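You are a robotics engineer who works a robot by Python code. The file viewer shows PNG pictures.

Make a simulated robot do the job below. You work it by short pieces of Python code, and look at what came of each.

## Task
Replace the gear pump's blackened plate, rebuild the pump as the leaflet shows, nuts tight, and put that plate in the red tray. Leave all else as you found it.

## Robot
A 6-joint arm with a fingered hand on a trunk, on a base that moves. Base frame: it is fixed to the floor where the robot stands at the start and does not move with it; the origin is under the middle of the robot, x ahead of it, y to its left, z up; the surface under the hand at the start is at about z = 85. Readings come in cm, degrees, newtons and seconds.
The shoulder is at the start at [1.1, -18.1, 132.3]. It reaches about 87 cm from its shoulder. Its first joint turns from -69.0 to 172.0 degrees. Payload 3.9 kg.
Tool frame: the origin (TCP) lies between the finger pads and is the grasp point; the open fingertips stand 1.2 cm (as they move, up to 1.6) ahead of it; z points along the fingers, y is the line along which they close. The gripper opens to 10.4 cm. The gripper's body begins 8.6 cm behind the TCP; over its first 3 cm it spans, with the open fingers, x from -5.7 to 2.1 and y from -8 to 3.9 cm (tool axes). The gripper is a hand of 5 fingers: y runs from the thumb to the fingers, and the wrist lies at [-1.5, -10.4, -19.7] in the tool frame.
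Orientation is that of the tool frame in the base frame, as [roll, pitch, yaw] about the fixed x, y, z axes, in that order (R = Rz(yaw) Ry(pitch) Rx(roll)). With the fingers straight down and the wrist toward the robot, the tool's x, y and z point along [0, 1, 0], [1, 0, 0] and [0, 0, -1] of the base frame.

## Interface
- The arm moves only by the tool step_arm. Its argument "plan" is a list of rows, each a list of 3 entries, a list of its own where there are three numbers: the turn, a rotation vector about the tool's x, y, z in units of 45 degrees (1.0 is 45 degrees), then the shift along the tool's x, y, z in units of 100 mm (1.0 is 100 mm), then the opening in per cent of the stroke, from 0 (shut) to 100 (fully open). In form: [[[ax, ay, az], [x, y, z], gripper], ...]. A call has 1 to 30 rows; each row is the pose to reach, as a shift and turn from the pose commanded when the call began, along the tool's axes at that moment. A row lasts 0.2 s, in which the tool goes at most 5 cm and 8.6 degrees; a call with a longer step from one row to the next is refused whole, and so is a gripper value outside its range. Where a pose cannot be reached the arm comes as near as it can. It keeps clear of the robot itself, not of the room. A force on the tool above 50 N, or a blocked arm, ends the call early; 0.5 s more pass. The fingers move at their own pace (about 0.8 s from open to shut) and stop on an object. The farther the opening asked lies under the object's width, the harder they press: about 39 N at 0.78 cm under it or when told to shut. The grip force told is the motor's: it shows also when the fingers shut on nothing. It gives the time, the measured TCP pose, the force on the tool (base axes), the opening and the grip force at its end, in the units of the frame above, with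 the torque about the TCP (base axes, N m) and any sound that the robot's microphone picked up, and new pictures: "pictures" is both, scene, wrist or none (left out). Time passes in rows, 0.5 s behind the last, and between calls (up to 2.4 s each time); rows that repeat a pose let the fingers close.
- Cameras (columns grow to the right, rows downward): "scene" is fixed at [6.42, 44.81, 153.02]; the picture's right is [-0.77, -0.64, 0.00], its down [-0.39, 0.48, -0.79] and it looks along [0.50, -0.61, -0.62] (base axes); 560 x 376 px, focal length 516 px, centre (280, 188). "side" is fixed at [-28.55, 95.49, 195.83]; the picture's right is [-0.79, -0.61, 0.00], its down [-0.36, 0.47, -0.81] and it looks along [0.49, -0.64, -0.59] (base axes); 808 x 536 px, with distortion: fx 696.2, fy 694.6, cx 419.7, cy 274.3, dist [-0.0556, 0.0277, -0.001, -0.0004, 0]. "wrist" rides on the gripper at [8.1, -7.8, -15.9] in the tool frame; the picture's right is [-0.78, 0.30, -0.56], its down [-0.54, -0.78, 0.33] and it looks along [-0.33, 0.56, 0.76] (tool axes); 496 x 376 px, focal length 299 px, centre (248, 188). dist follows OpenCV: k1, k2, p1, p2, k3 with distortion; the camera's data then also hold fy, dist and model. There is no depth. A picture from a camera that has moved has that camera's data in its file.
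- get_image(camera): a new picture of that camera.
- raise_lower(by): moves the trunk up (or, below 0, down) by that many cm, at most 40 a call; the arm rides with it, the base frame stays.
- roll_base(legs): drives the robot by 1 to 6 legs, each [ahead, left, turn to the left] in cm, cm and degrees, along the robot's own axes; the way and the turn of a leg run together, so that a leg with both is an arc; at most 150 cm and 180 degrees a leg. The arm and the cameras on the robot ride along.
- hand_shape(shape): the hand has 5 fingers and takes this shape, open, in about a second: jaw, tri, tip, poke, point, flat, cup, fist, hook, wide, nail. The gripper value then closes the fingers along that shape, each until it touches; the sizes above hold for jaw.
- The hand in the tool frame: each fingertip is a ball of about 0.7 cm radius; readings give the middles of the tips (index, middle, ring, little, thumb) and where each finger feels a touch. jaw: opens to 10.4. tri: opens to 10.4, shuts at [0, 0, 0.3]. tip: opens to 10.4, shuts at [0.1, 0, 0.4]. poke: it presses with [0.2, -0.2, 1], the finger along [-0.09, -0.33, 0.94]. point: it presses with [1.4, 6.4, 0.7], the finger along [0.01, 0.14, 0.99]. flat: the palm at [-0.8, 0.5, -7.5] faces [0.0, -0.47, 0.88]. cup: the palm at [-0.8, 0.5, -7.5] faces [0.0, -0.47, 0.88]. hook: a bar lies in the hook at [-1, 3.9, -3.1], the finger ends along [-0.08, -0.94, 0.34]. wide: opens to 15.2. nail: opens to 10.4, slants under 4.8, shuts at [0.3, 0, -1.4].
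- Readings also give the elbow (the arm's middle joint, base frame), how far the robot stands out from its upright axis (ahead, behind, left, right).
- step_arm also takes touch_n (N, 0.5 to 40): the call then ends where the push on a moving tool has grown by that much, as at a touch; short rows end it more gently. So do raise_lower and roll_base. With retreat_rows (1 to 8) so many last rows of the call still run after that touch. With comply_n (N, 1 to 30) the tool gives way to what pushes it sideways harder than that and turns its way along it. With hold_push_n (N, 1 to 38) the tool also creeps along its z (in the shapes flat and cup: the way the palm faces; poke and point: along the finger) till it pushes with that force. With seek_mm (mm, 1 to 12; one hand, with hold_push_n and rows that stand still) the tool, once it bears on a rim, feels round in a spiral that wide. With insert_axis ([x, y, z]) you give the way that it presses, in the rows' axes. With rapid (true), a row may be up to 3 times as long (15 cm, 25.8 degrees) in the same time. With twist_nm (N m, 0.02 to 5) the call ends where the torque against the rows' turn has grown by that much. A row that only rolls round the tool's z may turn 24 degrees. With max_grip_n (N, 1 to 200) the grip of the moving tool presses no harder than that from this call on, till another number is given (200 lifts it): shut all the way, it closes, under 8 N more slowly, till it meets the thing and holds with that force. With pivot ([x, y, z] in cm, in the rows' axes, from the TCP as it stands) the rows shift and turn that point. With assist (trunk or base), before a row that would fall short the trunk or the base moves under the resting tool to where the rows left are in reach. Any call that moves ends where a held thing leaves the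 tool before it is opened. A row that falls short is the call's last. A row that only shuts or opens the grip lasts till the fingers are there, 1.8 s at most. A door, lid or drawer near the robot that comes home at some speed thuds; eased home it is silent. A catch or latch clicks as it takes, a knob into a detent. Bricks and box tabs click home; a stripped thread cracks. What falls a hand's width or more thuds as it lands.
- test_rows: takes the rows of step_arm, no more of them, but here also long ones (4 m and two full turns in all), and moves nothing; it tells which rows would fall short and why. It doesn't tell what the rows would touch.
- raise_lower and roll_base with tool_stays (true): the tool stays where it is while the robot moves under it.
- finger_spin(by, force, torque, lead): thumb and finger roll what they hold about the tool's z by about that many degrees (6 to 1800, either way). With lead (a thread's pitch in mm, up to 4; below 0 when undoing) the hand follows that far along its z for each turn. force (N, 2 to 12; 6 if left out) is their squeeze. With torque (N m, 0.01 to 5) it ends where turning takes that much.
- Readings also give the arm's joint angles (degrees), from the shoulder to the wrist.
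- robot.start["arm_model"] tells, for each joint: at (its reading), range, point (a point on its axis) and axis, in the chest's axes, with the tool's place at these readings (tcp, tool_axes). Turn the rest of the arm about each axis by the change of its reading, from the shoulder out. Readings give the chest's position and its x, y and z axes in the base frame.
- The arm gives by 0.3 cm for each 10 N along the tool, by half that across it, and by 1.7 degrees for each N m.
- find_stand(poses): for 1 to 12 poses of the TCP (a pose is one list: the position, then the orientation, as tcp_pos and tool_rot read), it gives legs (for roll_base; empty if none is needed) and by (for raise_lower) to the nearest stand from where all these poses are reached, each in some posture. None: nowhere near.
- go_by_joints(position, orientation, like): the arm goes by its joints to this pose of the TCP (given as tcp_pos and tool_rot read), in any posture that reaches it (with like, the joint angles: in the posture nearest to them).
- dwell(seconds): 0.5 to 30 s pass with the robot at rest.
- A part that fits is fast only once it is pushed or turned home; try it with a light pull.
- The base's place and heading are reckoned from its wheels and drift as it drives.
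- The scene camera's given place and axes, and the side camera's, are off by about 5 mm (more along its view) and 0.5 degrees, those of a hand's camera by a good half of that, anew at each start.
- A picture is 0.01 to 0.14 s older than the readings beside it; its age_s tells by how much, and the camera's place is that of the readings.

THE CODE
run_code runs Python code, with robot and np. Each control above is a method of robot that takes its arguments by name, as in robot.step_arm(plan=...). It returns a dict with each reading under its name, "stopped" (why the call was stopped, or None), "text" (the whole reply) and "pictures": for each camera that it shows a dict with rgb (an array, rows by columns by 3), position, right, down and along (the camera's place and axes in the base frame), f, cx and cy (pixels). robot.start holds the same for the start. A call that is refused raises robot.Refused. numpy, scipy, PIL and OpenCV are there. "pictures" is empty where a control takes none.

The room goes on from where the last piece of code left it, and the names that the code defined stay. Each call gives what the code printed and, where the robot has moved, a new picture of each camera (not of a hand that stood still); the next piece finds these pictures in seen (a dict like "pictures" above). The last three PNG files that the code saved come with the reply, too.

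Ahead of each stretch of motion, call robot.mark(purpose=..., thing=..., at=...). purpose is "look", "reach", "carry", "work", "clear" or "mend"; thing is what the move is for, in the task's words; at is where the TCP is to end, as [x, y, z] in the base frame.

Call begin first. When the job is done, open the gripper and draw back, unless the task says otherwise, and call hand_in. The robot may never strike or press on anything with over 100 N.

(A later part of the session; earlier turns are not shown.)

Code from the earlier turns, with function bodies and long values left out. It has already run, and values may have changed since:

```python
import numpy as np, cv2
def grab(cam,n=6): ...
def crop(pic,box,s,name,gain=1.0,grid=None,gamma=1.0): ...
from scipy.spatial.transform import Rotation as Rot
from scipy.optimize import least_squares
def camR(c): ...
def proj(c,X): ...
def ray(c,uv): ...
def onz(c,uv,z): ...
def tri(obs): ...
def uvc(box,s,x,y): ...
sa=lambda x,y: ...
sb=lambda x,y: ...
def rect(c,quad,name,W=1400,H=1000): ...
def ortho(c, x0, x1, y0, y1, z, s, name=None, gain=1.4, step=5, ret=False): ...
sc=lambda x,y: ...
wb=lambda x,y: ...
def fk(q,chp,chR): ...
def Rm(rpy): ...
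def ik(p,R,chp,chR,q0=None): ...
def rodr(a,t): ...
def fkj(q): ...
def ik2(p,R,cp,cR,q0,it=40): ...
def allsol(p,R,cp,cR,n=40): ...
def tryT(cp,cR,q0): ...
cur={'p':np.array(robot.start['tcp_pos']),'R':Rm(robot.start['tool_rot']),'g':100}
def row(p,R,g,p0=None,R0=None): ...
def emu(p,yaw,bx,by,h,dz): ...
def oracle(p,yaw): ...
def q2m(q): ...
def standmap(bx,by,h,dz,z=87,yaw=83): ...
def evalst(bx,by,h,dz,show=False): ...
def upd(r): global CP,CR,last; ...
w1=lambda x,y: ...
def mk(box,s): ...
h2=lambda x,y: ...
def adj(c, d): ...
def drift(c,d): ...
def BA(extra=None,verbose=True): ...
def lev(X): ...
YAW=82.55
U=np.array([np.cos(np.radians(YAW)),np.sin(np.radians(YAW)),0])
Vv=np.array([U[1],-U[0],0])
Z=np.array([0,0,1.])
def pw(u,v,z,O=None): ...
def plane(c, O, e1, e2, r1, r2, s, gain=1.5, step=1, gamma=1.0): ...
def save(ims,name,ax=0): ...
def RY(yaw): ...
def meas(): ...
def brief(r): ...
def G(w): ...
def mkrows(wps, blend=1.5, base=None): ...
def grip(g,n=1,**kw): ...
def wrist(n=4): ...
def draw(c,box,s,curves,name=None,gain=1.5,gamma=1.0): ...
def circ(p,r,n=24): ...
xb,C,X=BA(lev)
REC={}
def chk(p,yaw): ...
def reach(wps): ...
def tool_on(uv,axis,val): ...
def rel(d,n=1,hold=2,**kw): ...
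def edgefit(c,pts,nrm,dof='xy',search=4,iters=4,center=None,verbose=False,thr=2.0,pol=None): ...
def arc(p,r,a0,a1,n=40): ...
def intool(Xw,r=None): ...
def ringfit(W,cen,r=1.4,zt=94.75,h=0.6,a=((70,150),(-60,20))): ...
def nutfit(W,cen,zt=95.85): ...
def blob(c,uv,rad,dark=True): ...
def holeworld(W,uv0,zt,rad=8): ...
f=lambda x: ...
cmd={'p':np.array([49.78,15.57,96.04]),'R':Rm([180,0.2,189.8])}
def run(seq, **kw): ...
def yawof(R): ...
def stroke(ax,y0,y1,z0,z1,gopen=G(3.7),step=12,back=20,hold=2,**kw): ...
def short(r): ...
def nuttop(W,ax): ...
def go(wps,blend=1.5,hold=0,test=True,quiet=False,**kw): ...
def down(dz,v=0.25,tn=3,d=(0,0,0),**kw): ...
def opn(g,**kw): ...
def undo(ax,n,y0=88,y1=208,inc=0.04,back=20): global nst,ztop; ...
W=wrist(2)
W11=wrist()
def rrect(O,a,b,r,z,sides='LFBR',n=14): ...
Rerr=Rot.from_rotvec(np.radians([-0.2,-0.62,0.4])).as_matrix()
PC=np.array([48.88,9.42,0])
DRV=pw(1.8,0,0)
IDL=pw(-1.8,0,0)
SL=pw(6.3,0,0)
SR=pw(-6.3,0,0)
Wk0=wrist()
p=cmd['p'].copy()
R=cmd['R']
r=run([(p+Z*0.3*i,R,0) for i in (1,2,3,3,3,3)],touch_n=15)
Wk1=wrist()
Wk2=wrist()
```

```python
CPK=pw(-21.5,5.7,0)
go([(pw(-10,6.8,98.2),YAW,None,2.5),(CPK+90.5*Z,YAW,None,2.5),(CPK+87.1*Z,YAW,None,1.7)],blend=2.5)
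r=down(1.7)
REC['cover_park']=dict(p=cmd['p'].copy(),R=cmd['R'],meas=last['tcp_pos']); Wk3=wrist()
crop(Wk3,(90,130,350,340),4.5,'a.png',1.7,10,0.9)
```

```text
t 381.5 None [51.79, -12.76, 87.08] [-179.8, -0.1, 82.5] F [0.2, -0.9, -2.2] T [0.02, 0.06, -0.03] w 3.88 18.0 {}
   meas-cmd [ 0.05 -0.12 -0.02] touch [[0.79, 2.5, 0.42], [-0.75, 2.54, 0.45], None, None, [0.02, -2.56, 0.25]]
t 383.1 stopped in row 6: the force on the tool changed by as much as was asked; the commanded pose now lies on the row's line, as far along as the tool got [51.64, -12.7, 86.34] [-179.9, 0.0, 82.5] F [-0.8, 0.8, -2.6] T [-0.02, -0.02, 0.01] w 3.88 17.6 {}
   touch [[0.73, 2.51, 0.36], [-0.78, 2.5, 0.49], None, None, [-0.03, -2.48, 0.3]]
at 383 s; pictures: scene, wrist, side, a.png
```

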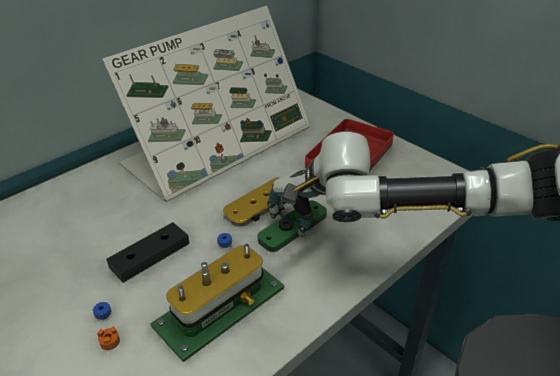

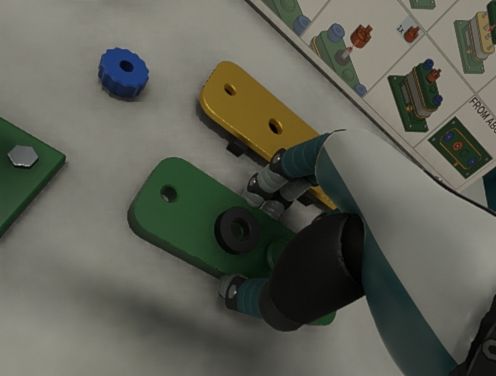

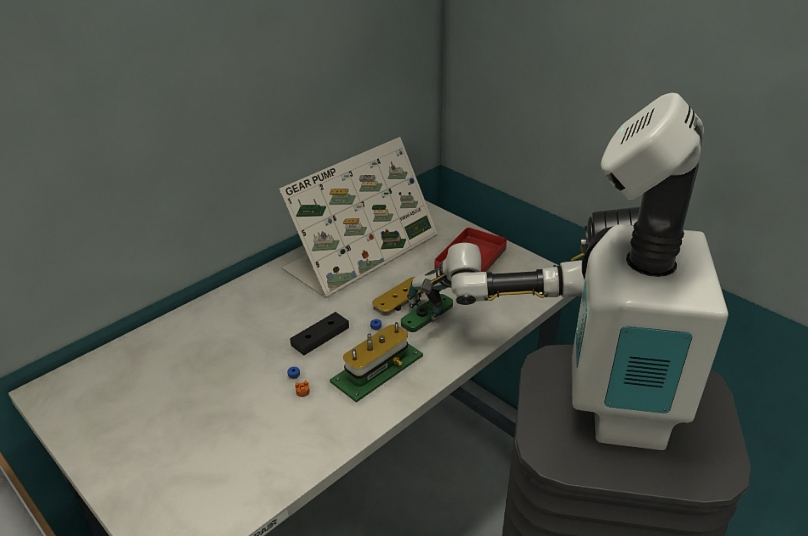

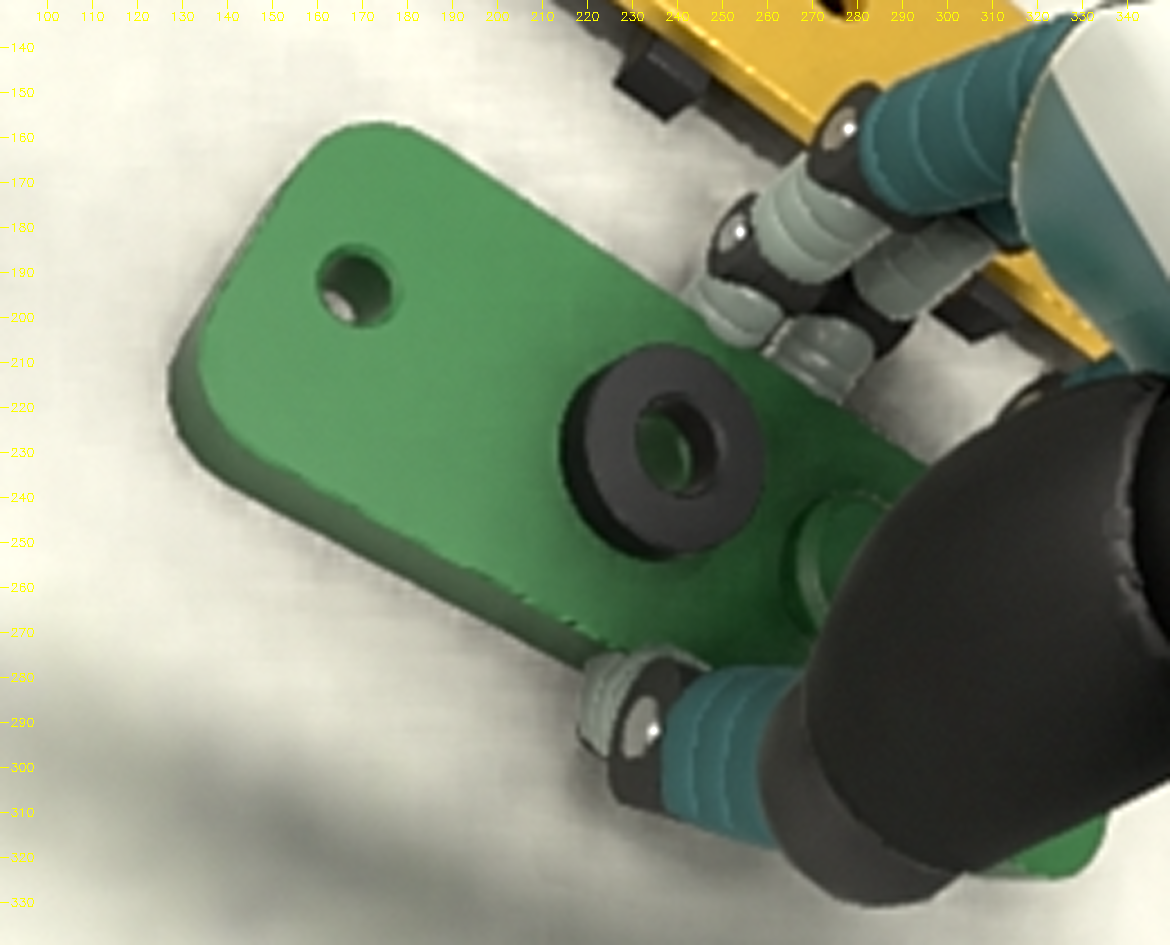

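```python
robot.mark(purpose='clear',thing='green cover',at=list(CPK+91*Z))
opn(G(6.6)); Wk4=wrist(); REC['cover_park']['W']=Wk4
S5=adj(grab('scene',10),xb[6:12]); PB=np.array([48.75,9.44,0])
save([plane(S5,pw(0,-2.85,0,PB),U,Z,(9,-9),(96,87),60,1.5),plane(S5,pw(0,0,0,PB),U,Z,(9,-9),(98,91),60,1.5)],'a.png')
SPc=(X['p1']+X['p2']+X['p3']+X['p4'])/4
crop(Wk4,(190,50,340,170),7,'b.png',1.7,10,0.9)
```

```text
t 384.6 None [51.65, -12.67, 86.29] [-179.9, 0.0, 82.5] F [-0.17, -0.16, -0.46] T [0.0, 0.03, 0.02] w 6.49 0.0 {}
at 385 s; pictures: scene, wrist, side, a.png, b.png
```

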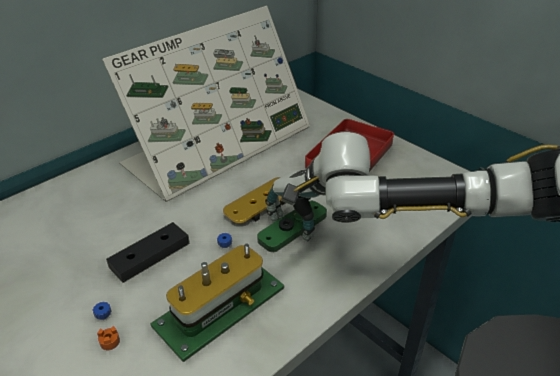

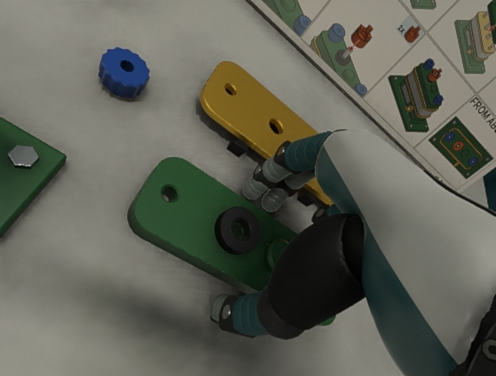

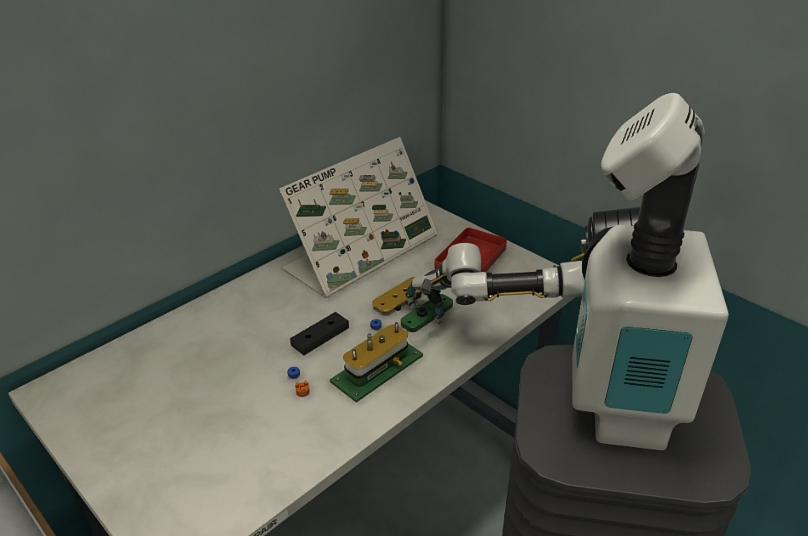

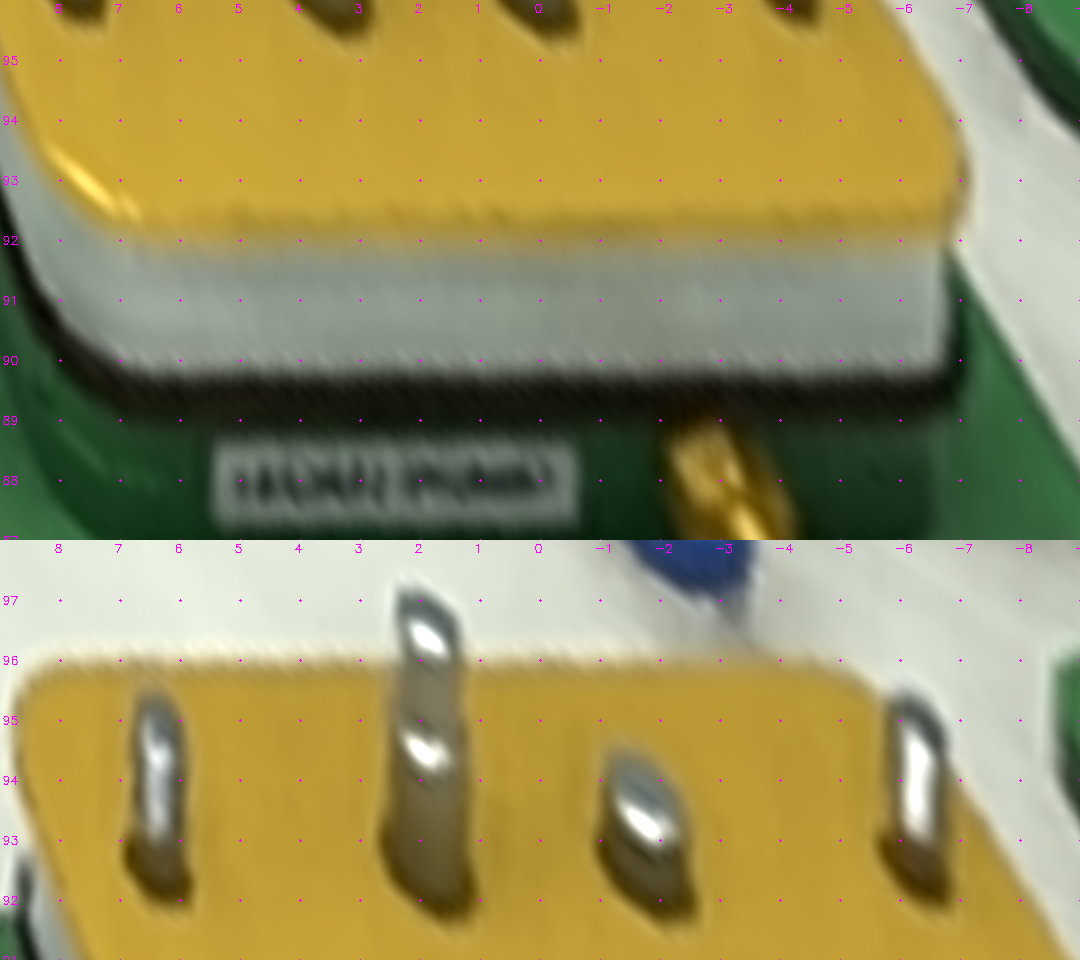

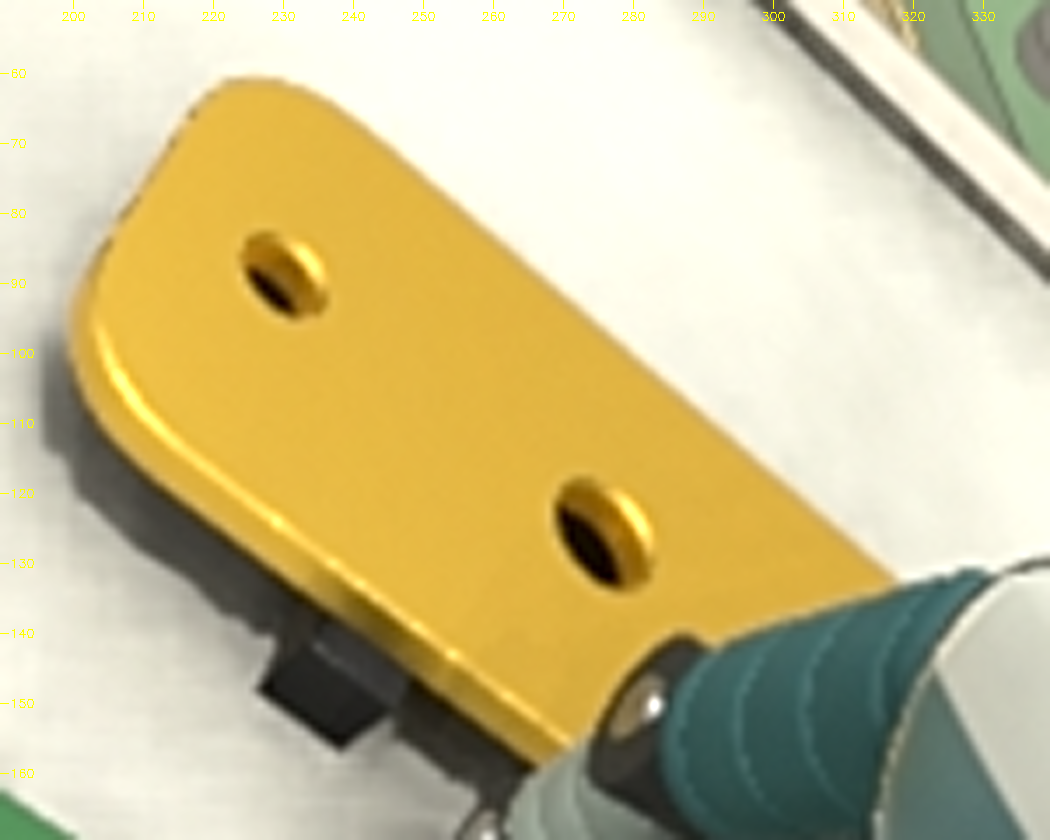

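```python
RP=RY(YAW)@Rot.from_euler('x',-1.3,degrees=True).as_matrix()
robot.mark(purpose='reach',thing='upper brass plate',at=list(pw(0,0,92.6)))
p=cmd['p']
go([(p+4*Z,None,None,2.5),(pw(-11,5,98),RP,G(7.4),3.5),(pw(-2,0.5,98.6),RP,None,3.5),(pw(0,0,96.5),RP,None,2.5),(pw(0,0,93.8),RP,None,1.5)],blend=1.5); print(last['fingertips'])
W12=wrist()
P_,N_=rrect(PC,7.95,2.85,1.7,92.5,'LB'); m=(P_-PC)@U>0.8
P2,N2=rrect(PC,7.95,2.85,1.7,91.95,'LF'); m2=((P2-PC)@U>0.8)&(N2@Vv<-0.3)
par,Pf=edgefit(W12,np.r_[P_[m&(N_@Vv>0.5)],P2[m2]],np.r_[N_[m&(N_@Vv>0.5)],N2[m2]],dof='xy',verbose=True,center=PC+92.5*Z)
print(intool(PC+92.25*Z+par[:3]))
draw(W12,(90,130,350,350),4.5,[Pf,circ(SL+95.05*Z+par[:3],.33,10),circ(DRV+96.64*Z+par[:3],.4,10),circ(IDL+93.85*Z+par[:3],.45,10)],'a.png',1.4,1)
```

```text
t 387.8 None [48.77, 9.56, 93.72] [178.7, 0.3, 82.3] F [-0.1, 0.5, 0.1] T [0.01, 0.01, 0.02] w 7.3 0.1 {}
   meas-cmd [-0.11  0.14 -0.08] touch None
[[0.75, 4.48, 0.39], [-0.85, 4.46, 0.41], [-2.5, -0.71, -5.55], [-3.66, -0.84, -6.22], [-0.02, -4.45, 0.3]]
fit [0.21 0.18 0.   0.   0.  ] n 30 / 31 med res 0.65
[0.09 0.28 1.48]
at 388 s; pictures: scene, wrist, side, a.png
```

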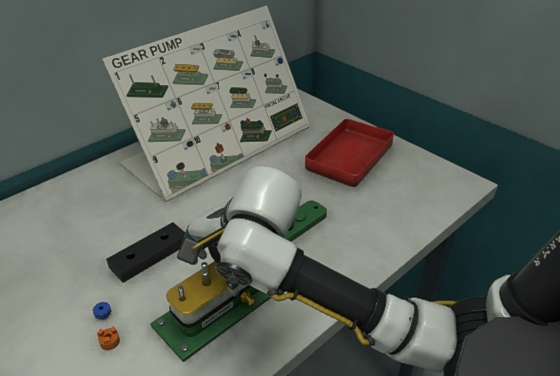

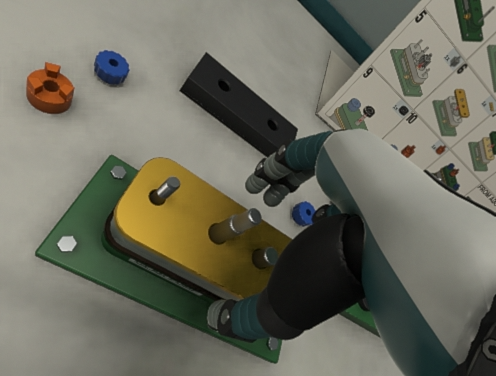

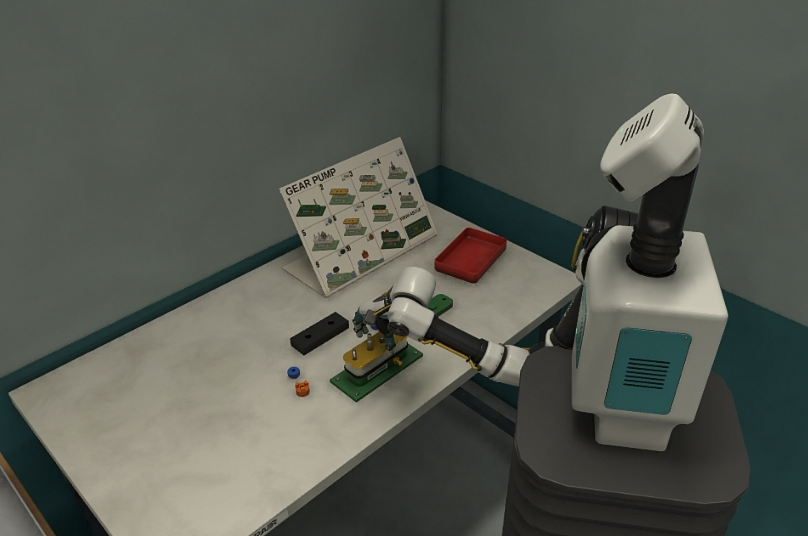

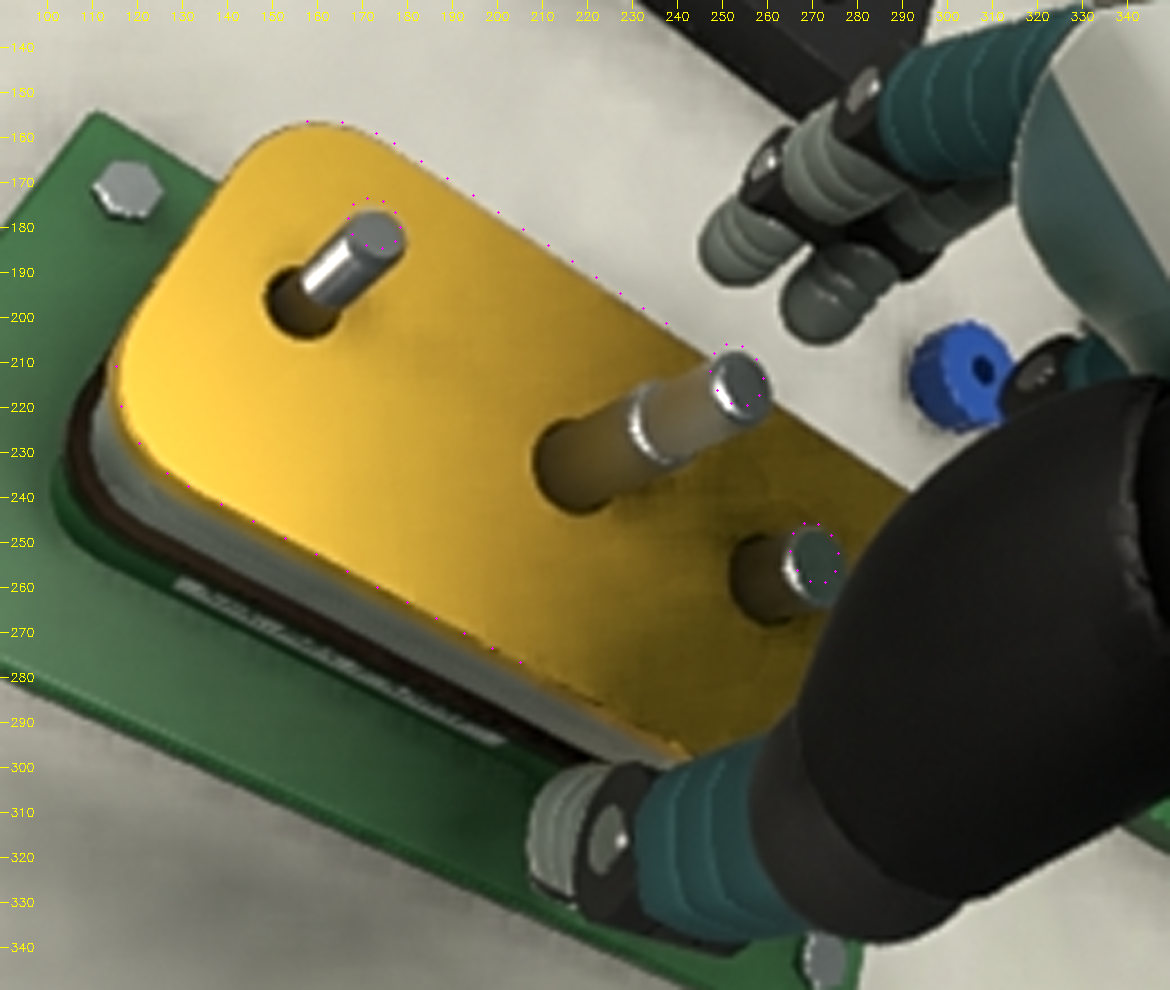

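```python
go([(pw(-0.1,0.08,92.62),RP,G(6.8),0.7)],blend=0.5)
r=run([(cmd['p'],cmd['R'],0)]*3,max_grip_n=15); short(r); print(r.get('touch'),r['fingertips'])
Wp0=wrist(); REC['up_pump']=dict(p=cmd['p'].copy(),meas=last['tcp_pos'],rot=last['tool_rot'])
crop(Wp0,(100,130,350,350),4.5,'a.png',1.4,10)
```

```text
t 388.9 None [48.89, 9.27, 92.49] [178.8, 0.3, 82.5] F [0.0, -0.5, 0.6] T [-0.04, 0.03, 0.03] w 6.72 0.1 {}
   meas-cmd [-0.06 -0.04 -0.13] touch None
t 390.6 None [48.92, 9.29, 92.51] [178.8, 0.2, 82.5] F [0.2, -0.09, -0.18] T [-0.02, 0.0, 0.03] w 5.15 15.1 {}
[[0.77, 2.77, 0.45], [-0.89, 2.94, 0.4], None, None, [-0.02, -2.94, 0.39]] [[0.72, 3.34, 0.38], [-0.87, 3.33, 0.48], [-2.47, -0.7, -6.28], [-3.59, -0.76, -6.83], [0.02, -3.48, 0.32]]
at 391 s; pictures: scene, wrist, side, a.png
```

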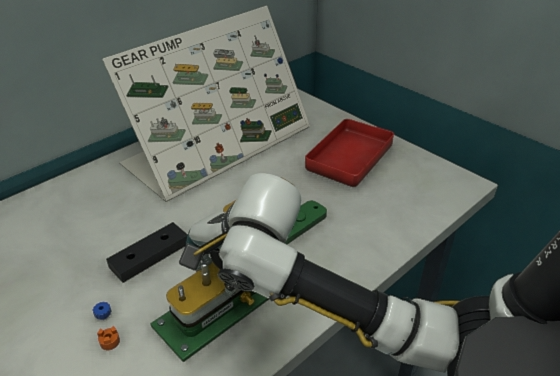

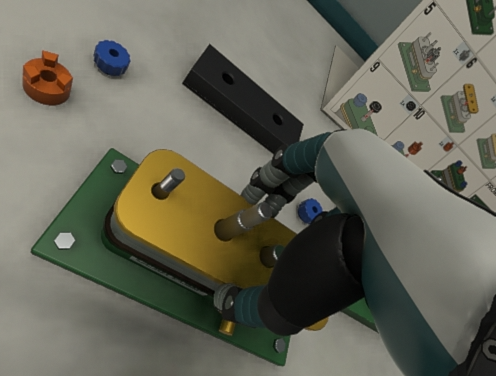

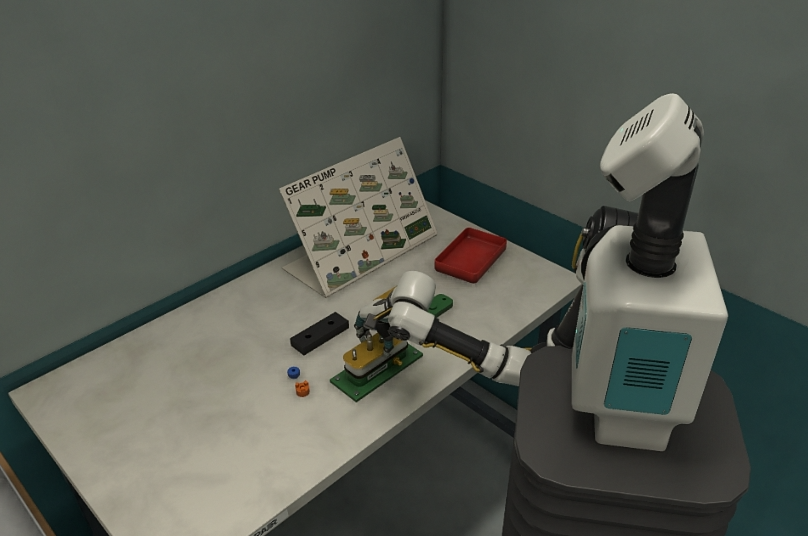

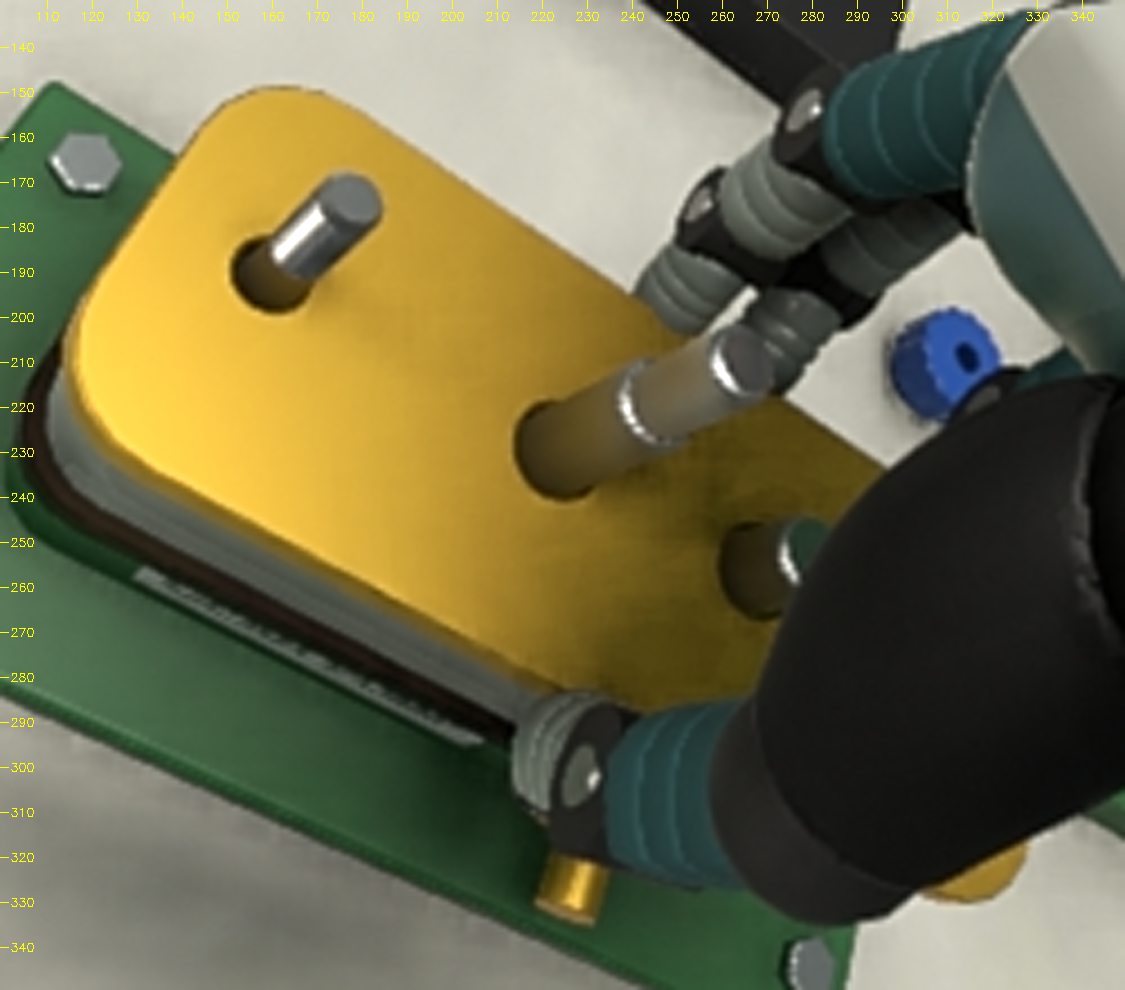

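```python
robot.mark(purpose='carry',thing='upper brass plate',at=list(CPK+87.8*Z))
p=cmd['p'].copy()
go([(p+5.5*Z,None,None,0.5)],blend=1,hold=2,touch_n=10)
Wp1=wrist(); crop(Wp1,(100,130,350,350),4.5,'a.png',1.4,10)
```

```text
t 393.5 stopped in row 13: the held thing left the tool; the commanded pose is now the measured one [49.08, 9.35, 97.69] [178.6, 0.1, 82.5] F [-0.6, 0.3, 0.4] T [-0.04, -0.01, 0.02] w 1.76 14.3 {}
   meas-cmd [ 0.13  0.04 -0.43] touch None
at 394 s; pictures: scene, wrist, side, a.png
```

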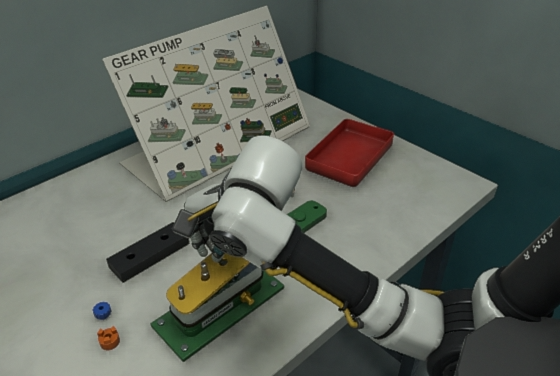

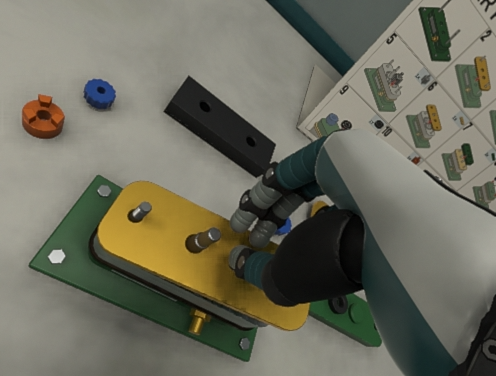

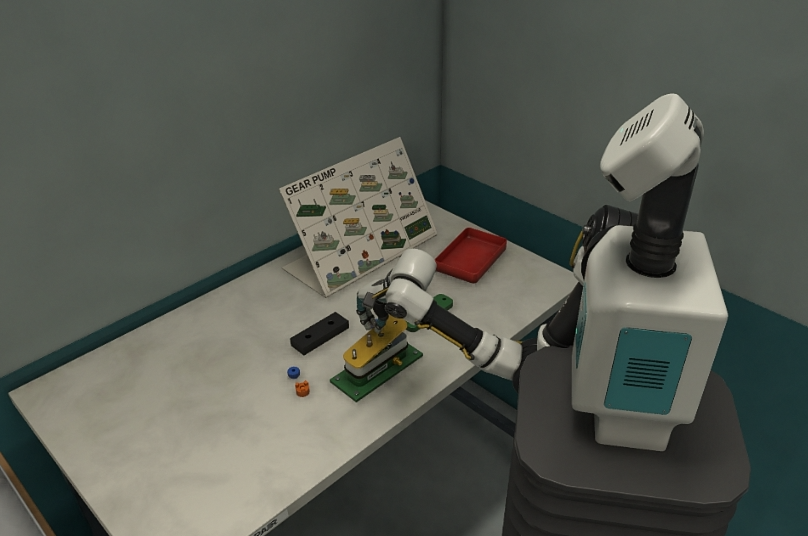

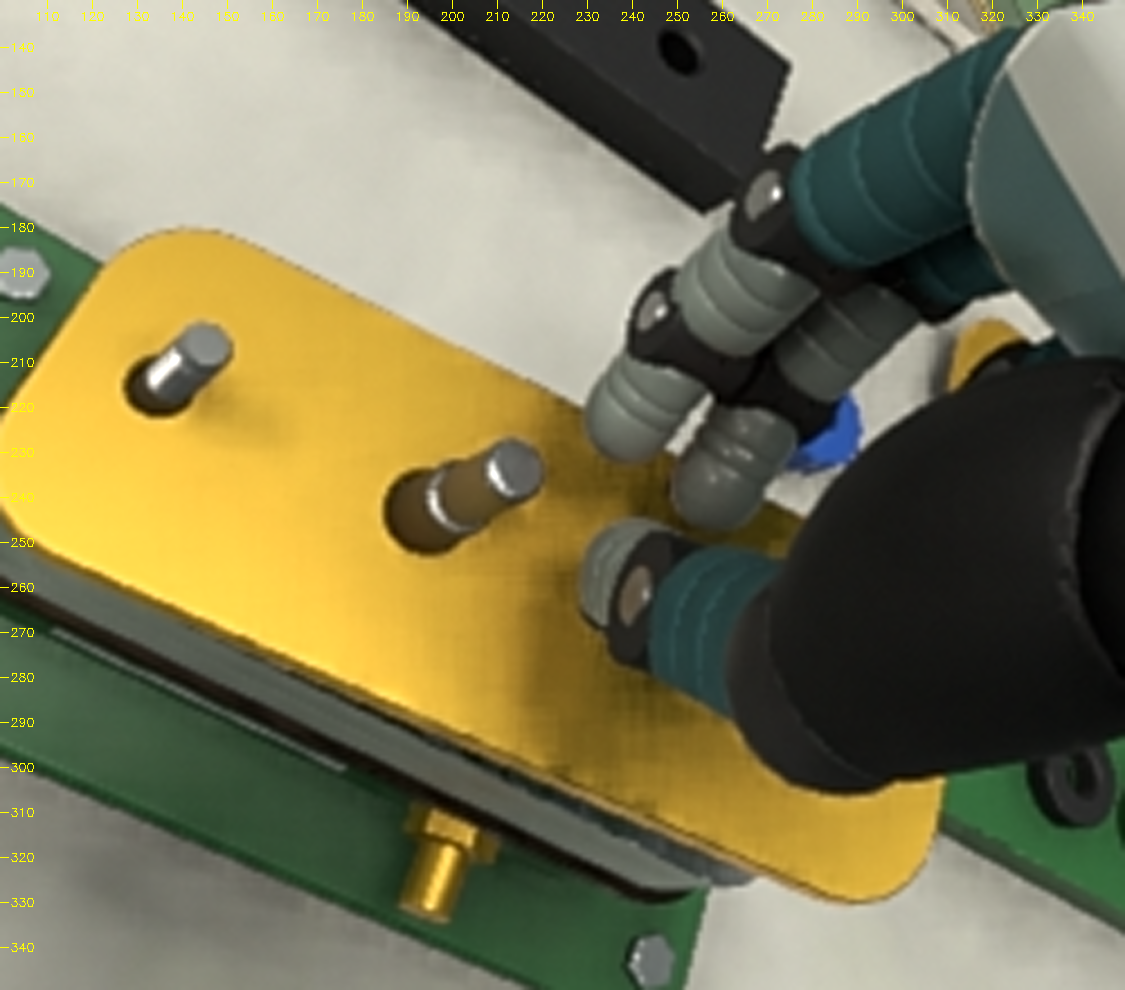

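```python
S6=adj(grab('scene',10),xb[6:12]); D6=adj(grab('side',8),xb[12:18])
crop(S6,(155,225,285,335),8,'a.png',1.5,10); crop(D6,(335,295,425,385),11,'b.png',1.5,10)
print(last['text'])
```

```text
t: 393.5
tcp_pos: [49.08, 9.35, 97.69]
tool_rot: [178.6, 0.1, 82.5]
ft_force: [-0.6, 0.3, 0.4]
torque: [-0.04, -0.01, 0.02]
grip_width: 1.76
grip_force: 14.3
shape: tri
fingertips: [[0.71, 0.99, 0.14], [-0.94, 1.04, 0.07], [-2.54, -0.39, -6.66], [-3.65, -0.61, -7.12], [0.2, -0.2, -0.19]]
joint angles: [13.2, 0.4, 0.0, 111.4, -20.7, -91.5, 28.2]
elbow: [12.62, 3.04, 100.73]
joints allow a turn about the tool's z of: [70.0, -120.0]
trunk travel left (down, up): [-42.7, 3.1]
robot x, y, heading: [-5.82, 14.09, 27.5]
stands out: [51.1, 31.5, 28.9, 35.7]
chest position: [-8.31, 12.28, 132.36]
chest axes: [[0.887, 0.4618, -0.0039], [-0.4618, 0.887, 0.0021], [0.0044, -0.0001, 1.0]]
stopped in row 13: the held thing left the tool; the commanded pose is now the measured one
at 394 s; pictures: a.png, b.png
```

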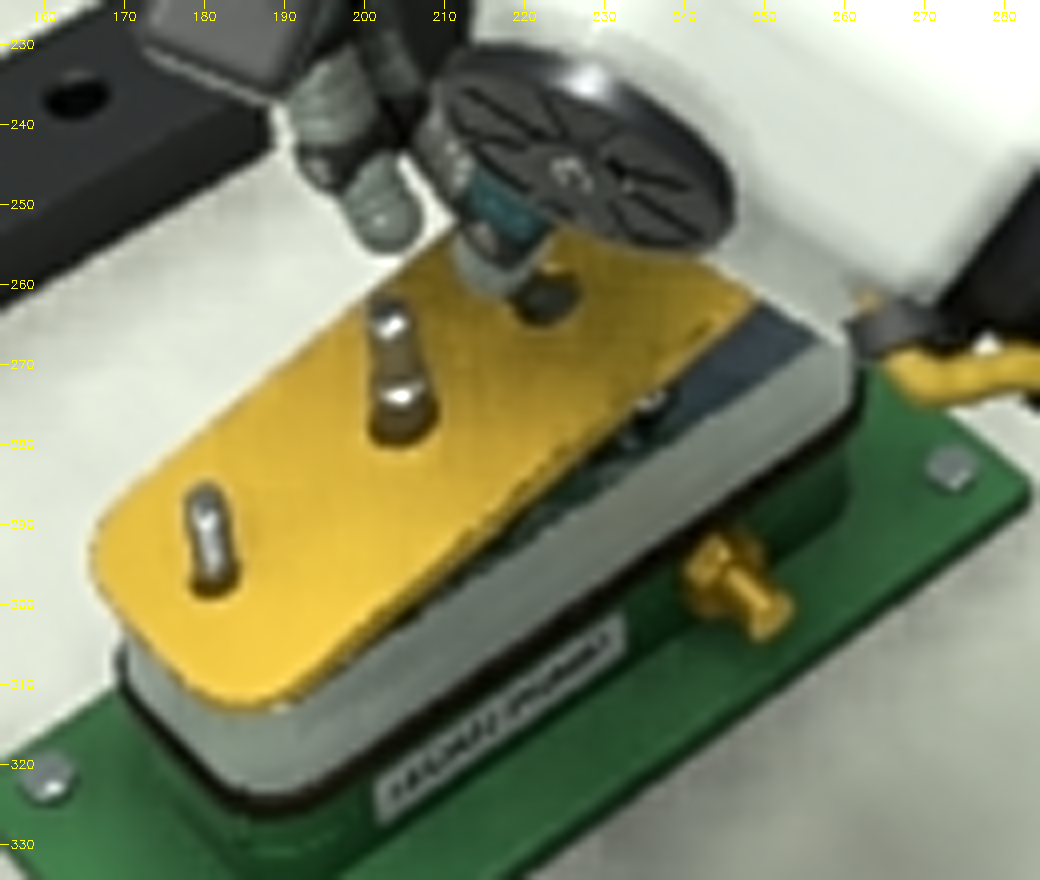

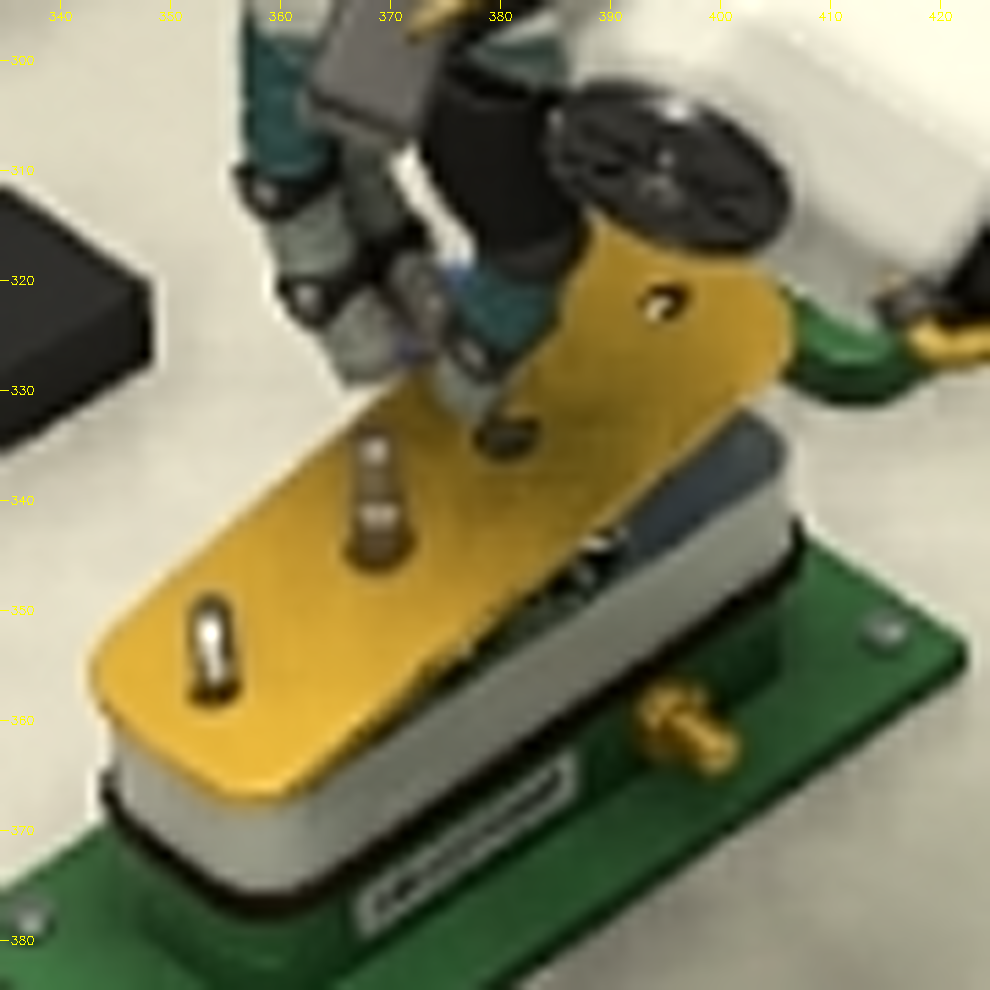

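```python
BP=np.array([U,Vv,-Z]).T   # tool-like axes of a level part: x=U, y=V, z down
def rr_local(a,b,r,n=16):
    P_=[];N_=[]
    for s in (1,-1):
        for u in np.linspace(-a+r,a-r,2*n): P_.append([u,s*b]); N_.append([0,s])
        for v in np.linspace(-b+r,b-r,n//2): P_.append([s*a,v]); N_.append([s,0])
    for su in (1,-1):
        for sv in (1,-1):
            for t in np.radians(np.linspace(8,82,7)):
                nn=np.array([su*np.cos(t),sv*np.sin(t)]); P_.append(np.array([su*(a-r),sv*(b-r)])+r*nn); N_.append(nn)
    return np.array(P_),np.array(N_,float)
def posed(L,c,rv):  # L local (x,y,z down) ; rv = small rotations about local axes in degrees
    R=BP@Rot.from_rotvec(np.radians(rv)).as_matrix(); return np.array(c)+np.atleast_2d(L)@R.T
obs=[(Wp1,[6.3,0,0],(134.3,214.8)),(Wp1,[1.8,0,0],(194.5,242.8)),(S6,[-1.8,0,0],uvc((155,225),8,545,297)),(D6,[-6.3,0,0],uvc((335,295),11,663,301)),(D6,[-1.8,0,0],uvc((335,295),11,506,436)),(S6,[6.3,0,0],uvc((155,225),8,212,572)),(S6,[1.8,0,0],uvc((155,225),8,402,418))]
L2,N2=rr_local(7.95,2.88,1.7); L3=np.c_[L2,np.zeros(len(L2))]
w_=lambda x,y:uvc((100,130),4.5,x,y)
edges=[w_(185,229),w_(300,273),w_(420,328),w_(560,398),w_(105,262),w_(30,368),w_(940,830),w_(905,882)]
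from scipy.spatial import cKDTree
Ld,_=rr_local(7.95,2.88,1.7,200); Ld=np.c_[Ld,np.zeros(len(Ld))]
def f(x):
    r=[(proj(c,posed(L,x[:3],x[3:]))[0]-uv)*(1 if c is Wp1 else 1.5) for c,L,uv in obs]
    uv=proj(Wp1,posed(Ld,x[:3],x[3:])); r.append(cKDTree(uv).query(edges)[0]); r.append([x[3]/1.0,x[5]/1.0])
    return np.concatenate(r)
s=least_squares(f,np.r_[pw(0.15,0,94.2),0,-12.4,0],loss='soft_l1',diff_step=1e-4); xt=s.x; print(xt,(xt[:3]-PC)@U,(xt[:3]-PC)@Vv,s.fun)
cur_=[posed(L3,xt[:3],xt[3:]),posed([[6.3,0,0],[1.8,0,0],[-1.8,0,0],[-6.3,0,0]],xt[:3],xt[3:])]
draw(Wp1,(90,160,330,340),4.5,cur_,'a.png',1.4); draw(D6,(335,295,425,385),10,cur_,'b.png',1.5)
```

```text
[ 48.75   9.77  94.4    0.62 -12.09  -0.2 ] 0.32587887567551116 -0.1709048427714016 [ 0.04  0.56  0.05  0.1  -0.62 -0.48 -0.45 -0.84 -0.31 -0.6   0.14  0.53 -0.6  -0.33  0.39  0.86  0.31  0.72  1.    0.38  1.19  1.03  0.62 -0.2 ]
at 394 s; pictures: a.png, b.png
```

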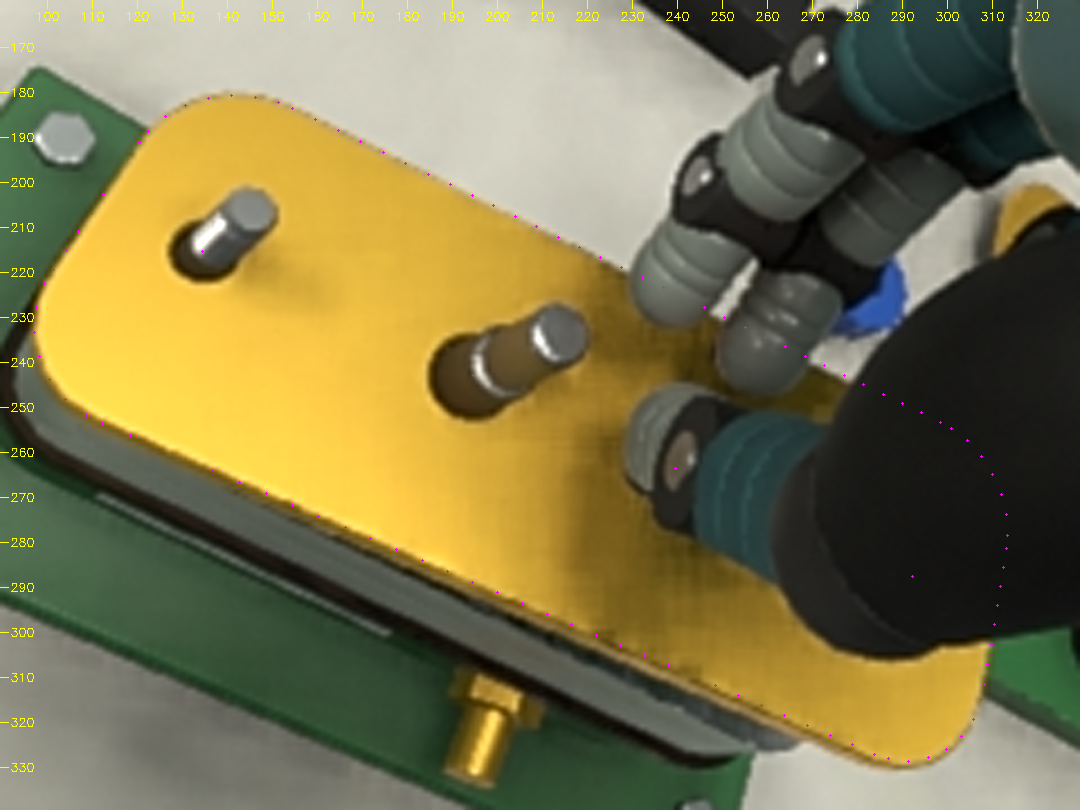

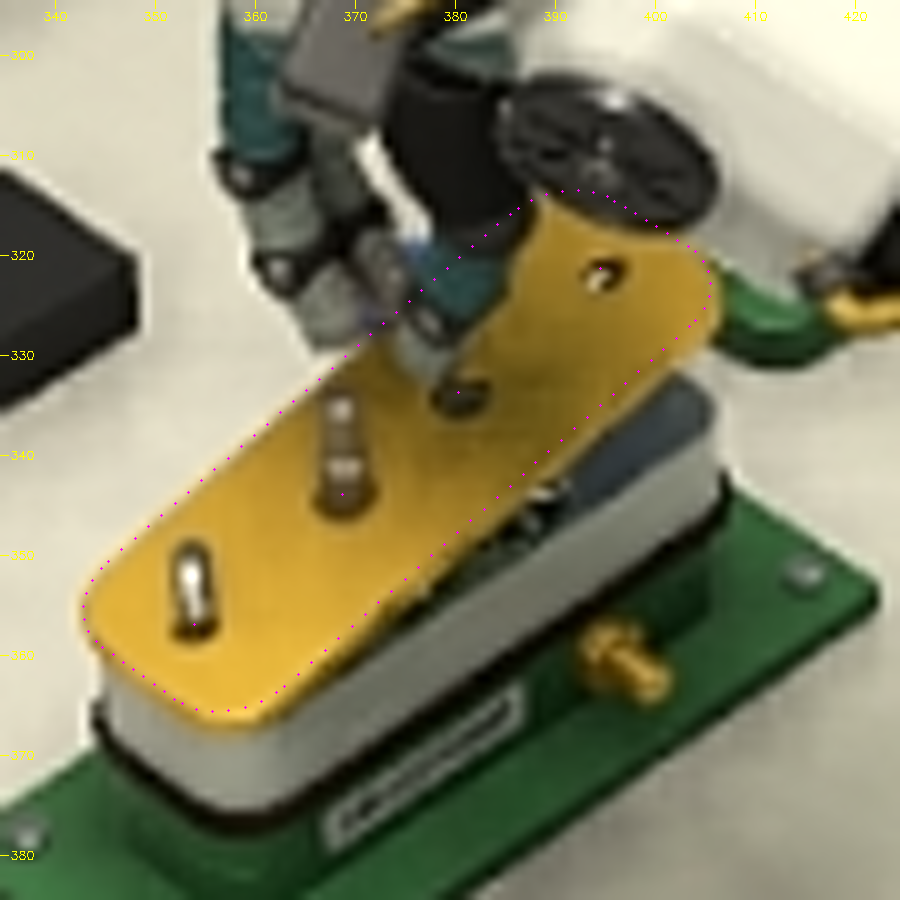

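```python
def RPit(th): return BP@Rot.from_euler('y',th,degrees=True).as_matrix()@Rot.from_euler('x',-1.3,degrees=True).as_matrix()
gp=np.array([0,0,0.36])   # ball centres in the tool
def tcp_for(cmid,th,du=0.25): 
    R=RPit(th); return cmid+R@np.array([du,0,0])-R@gp, R
cm0=pw(0.27,-0.03,94.0)
tp,Rg=tcp_for(cm0,-12.1); print(tp)
robot.mark(purpose='mend',thing='upper brass plate',at=list(tp))
go([(cmd['p']+0.2*Z,None,G(7.2),1),(tp-Rg[:,2]*1.6,Rg,None,1.2)],blend=1.0); print(last['fingertips'])
W13=wrist()
draw(W13,(90,130,350,350),4.5,cur_,'a.png',1.4)
```

```text
[48.92 10.01 94.3 ]
t 396.7 None [48.83, 10.41, 95.8] [178.5, 12.2, 82.3] F [-0.5, 0.0, -0.4] T [-0.02, 0.02, -0.01] w 7.08 0.1 {}
   meas-cmd [-0.1   0.06 -0.06] touch None
[[0.97, 4.32, 0.39], [-0.92, 4.3, 0.4], [-2.46, -0.65, -5.64], [-3.63, -0.8, -6.22], [0.01, -4.37, 0.32]]
at 397 s; pictures: scene, wrist, side, a.png
```

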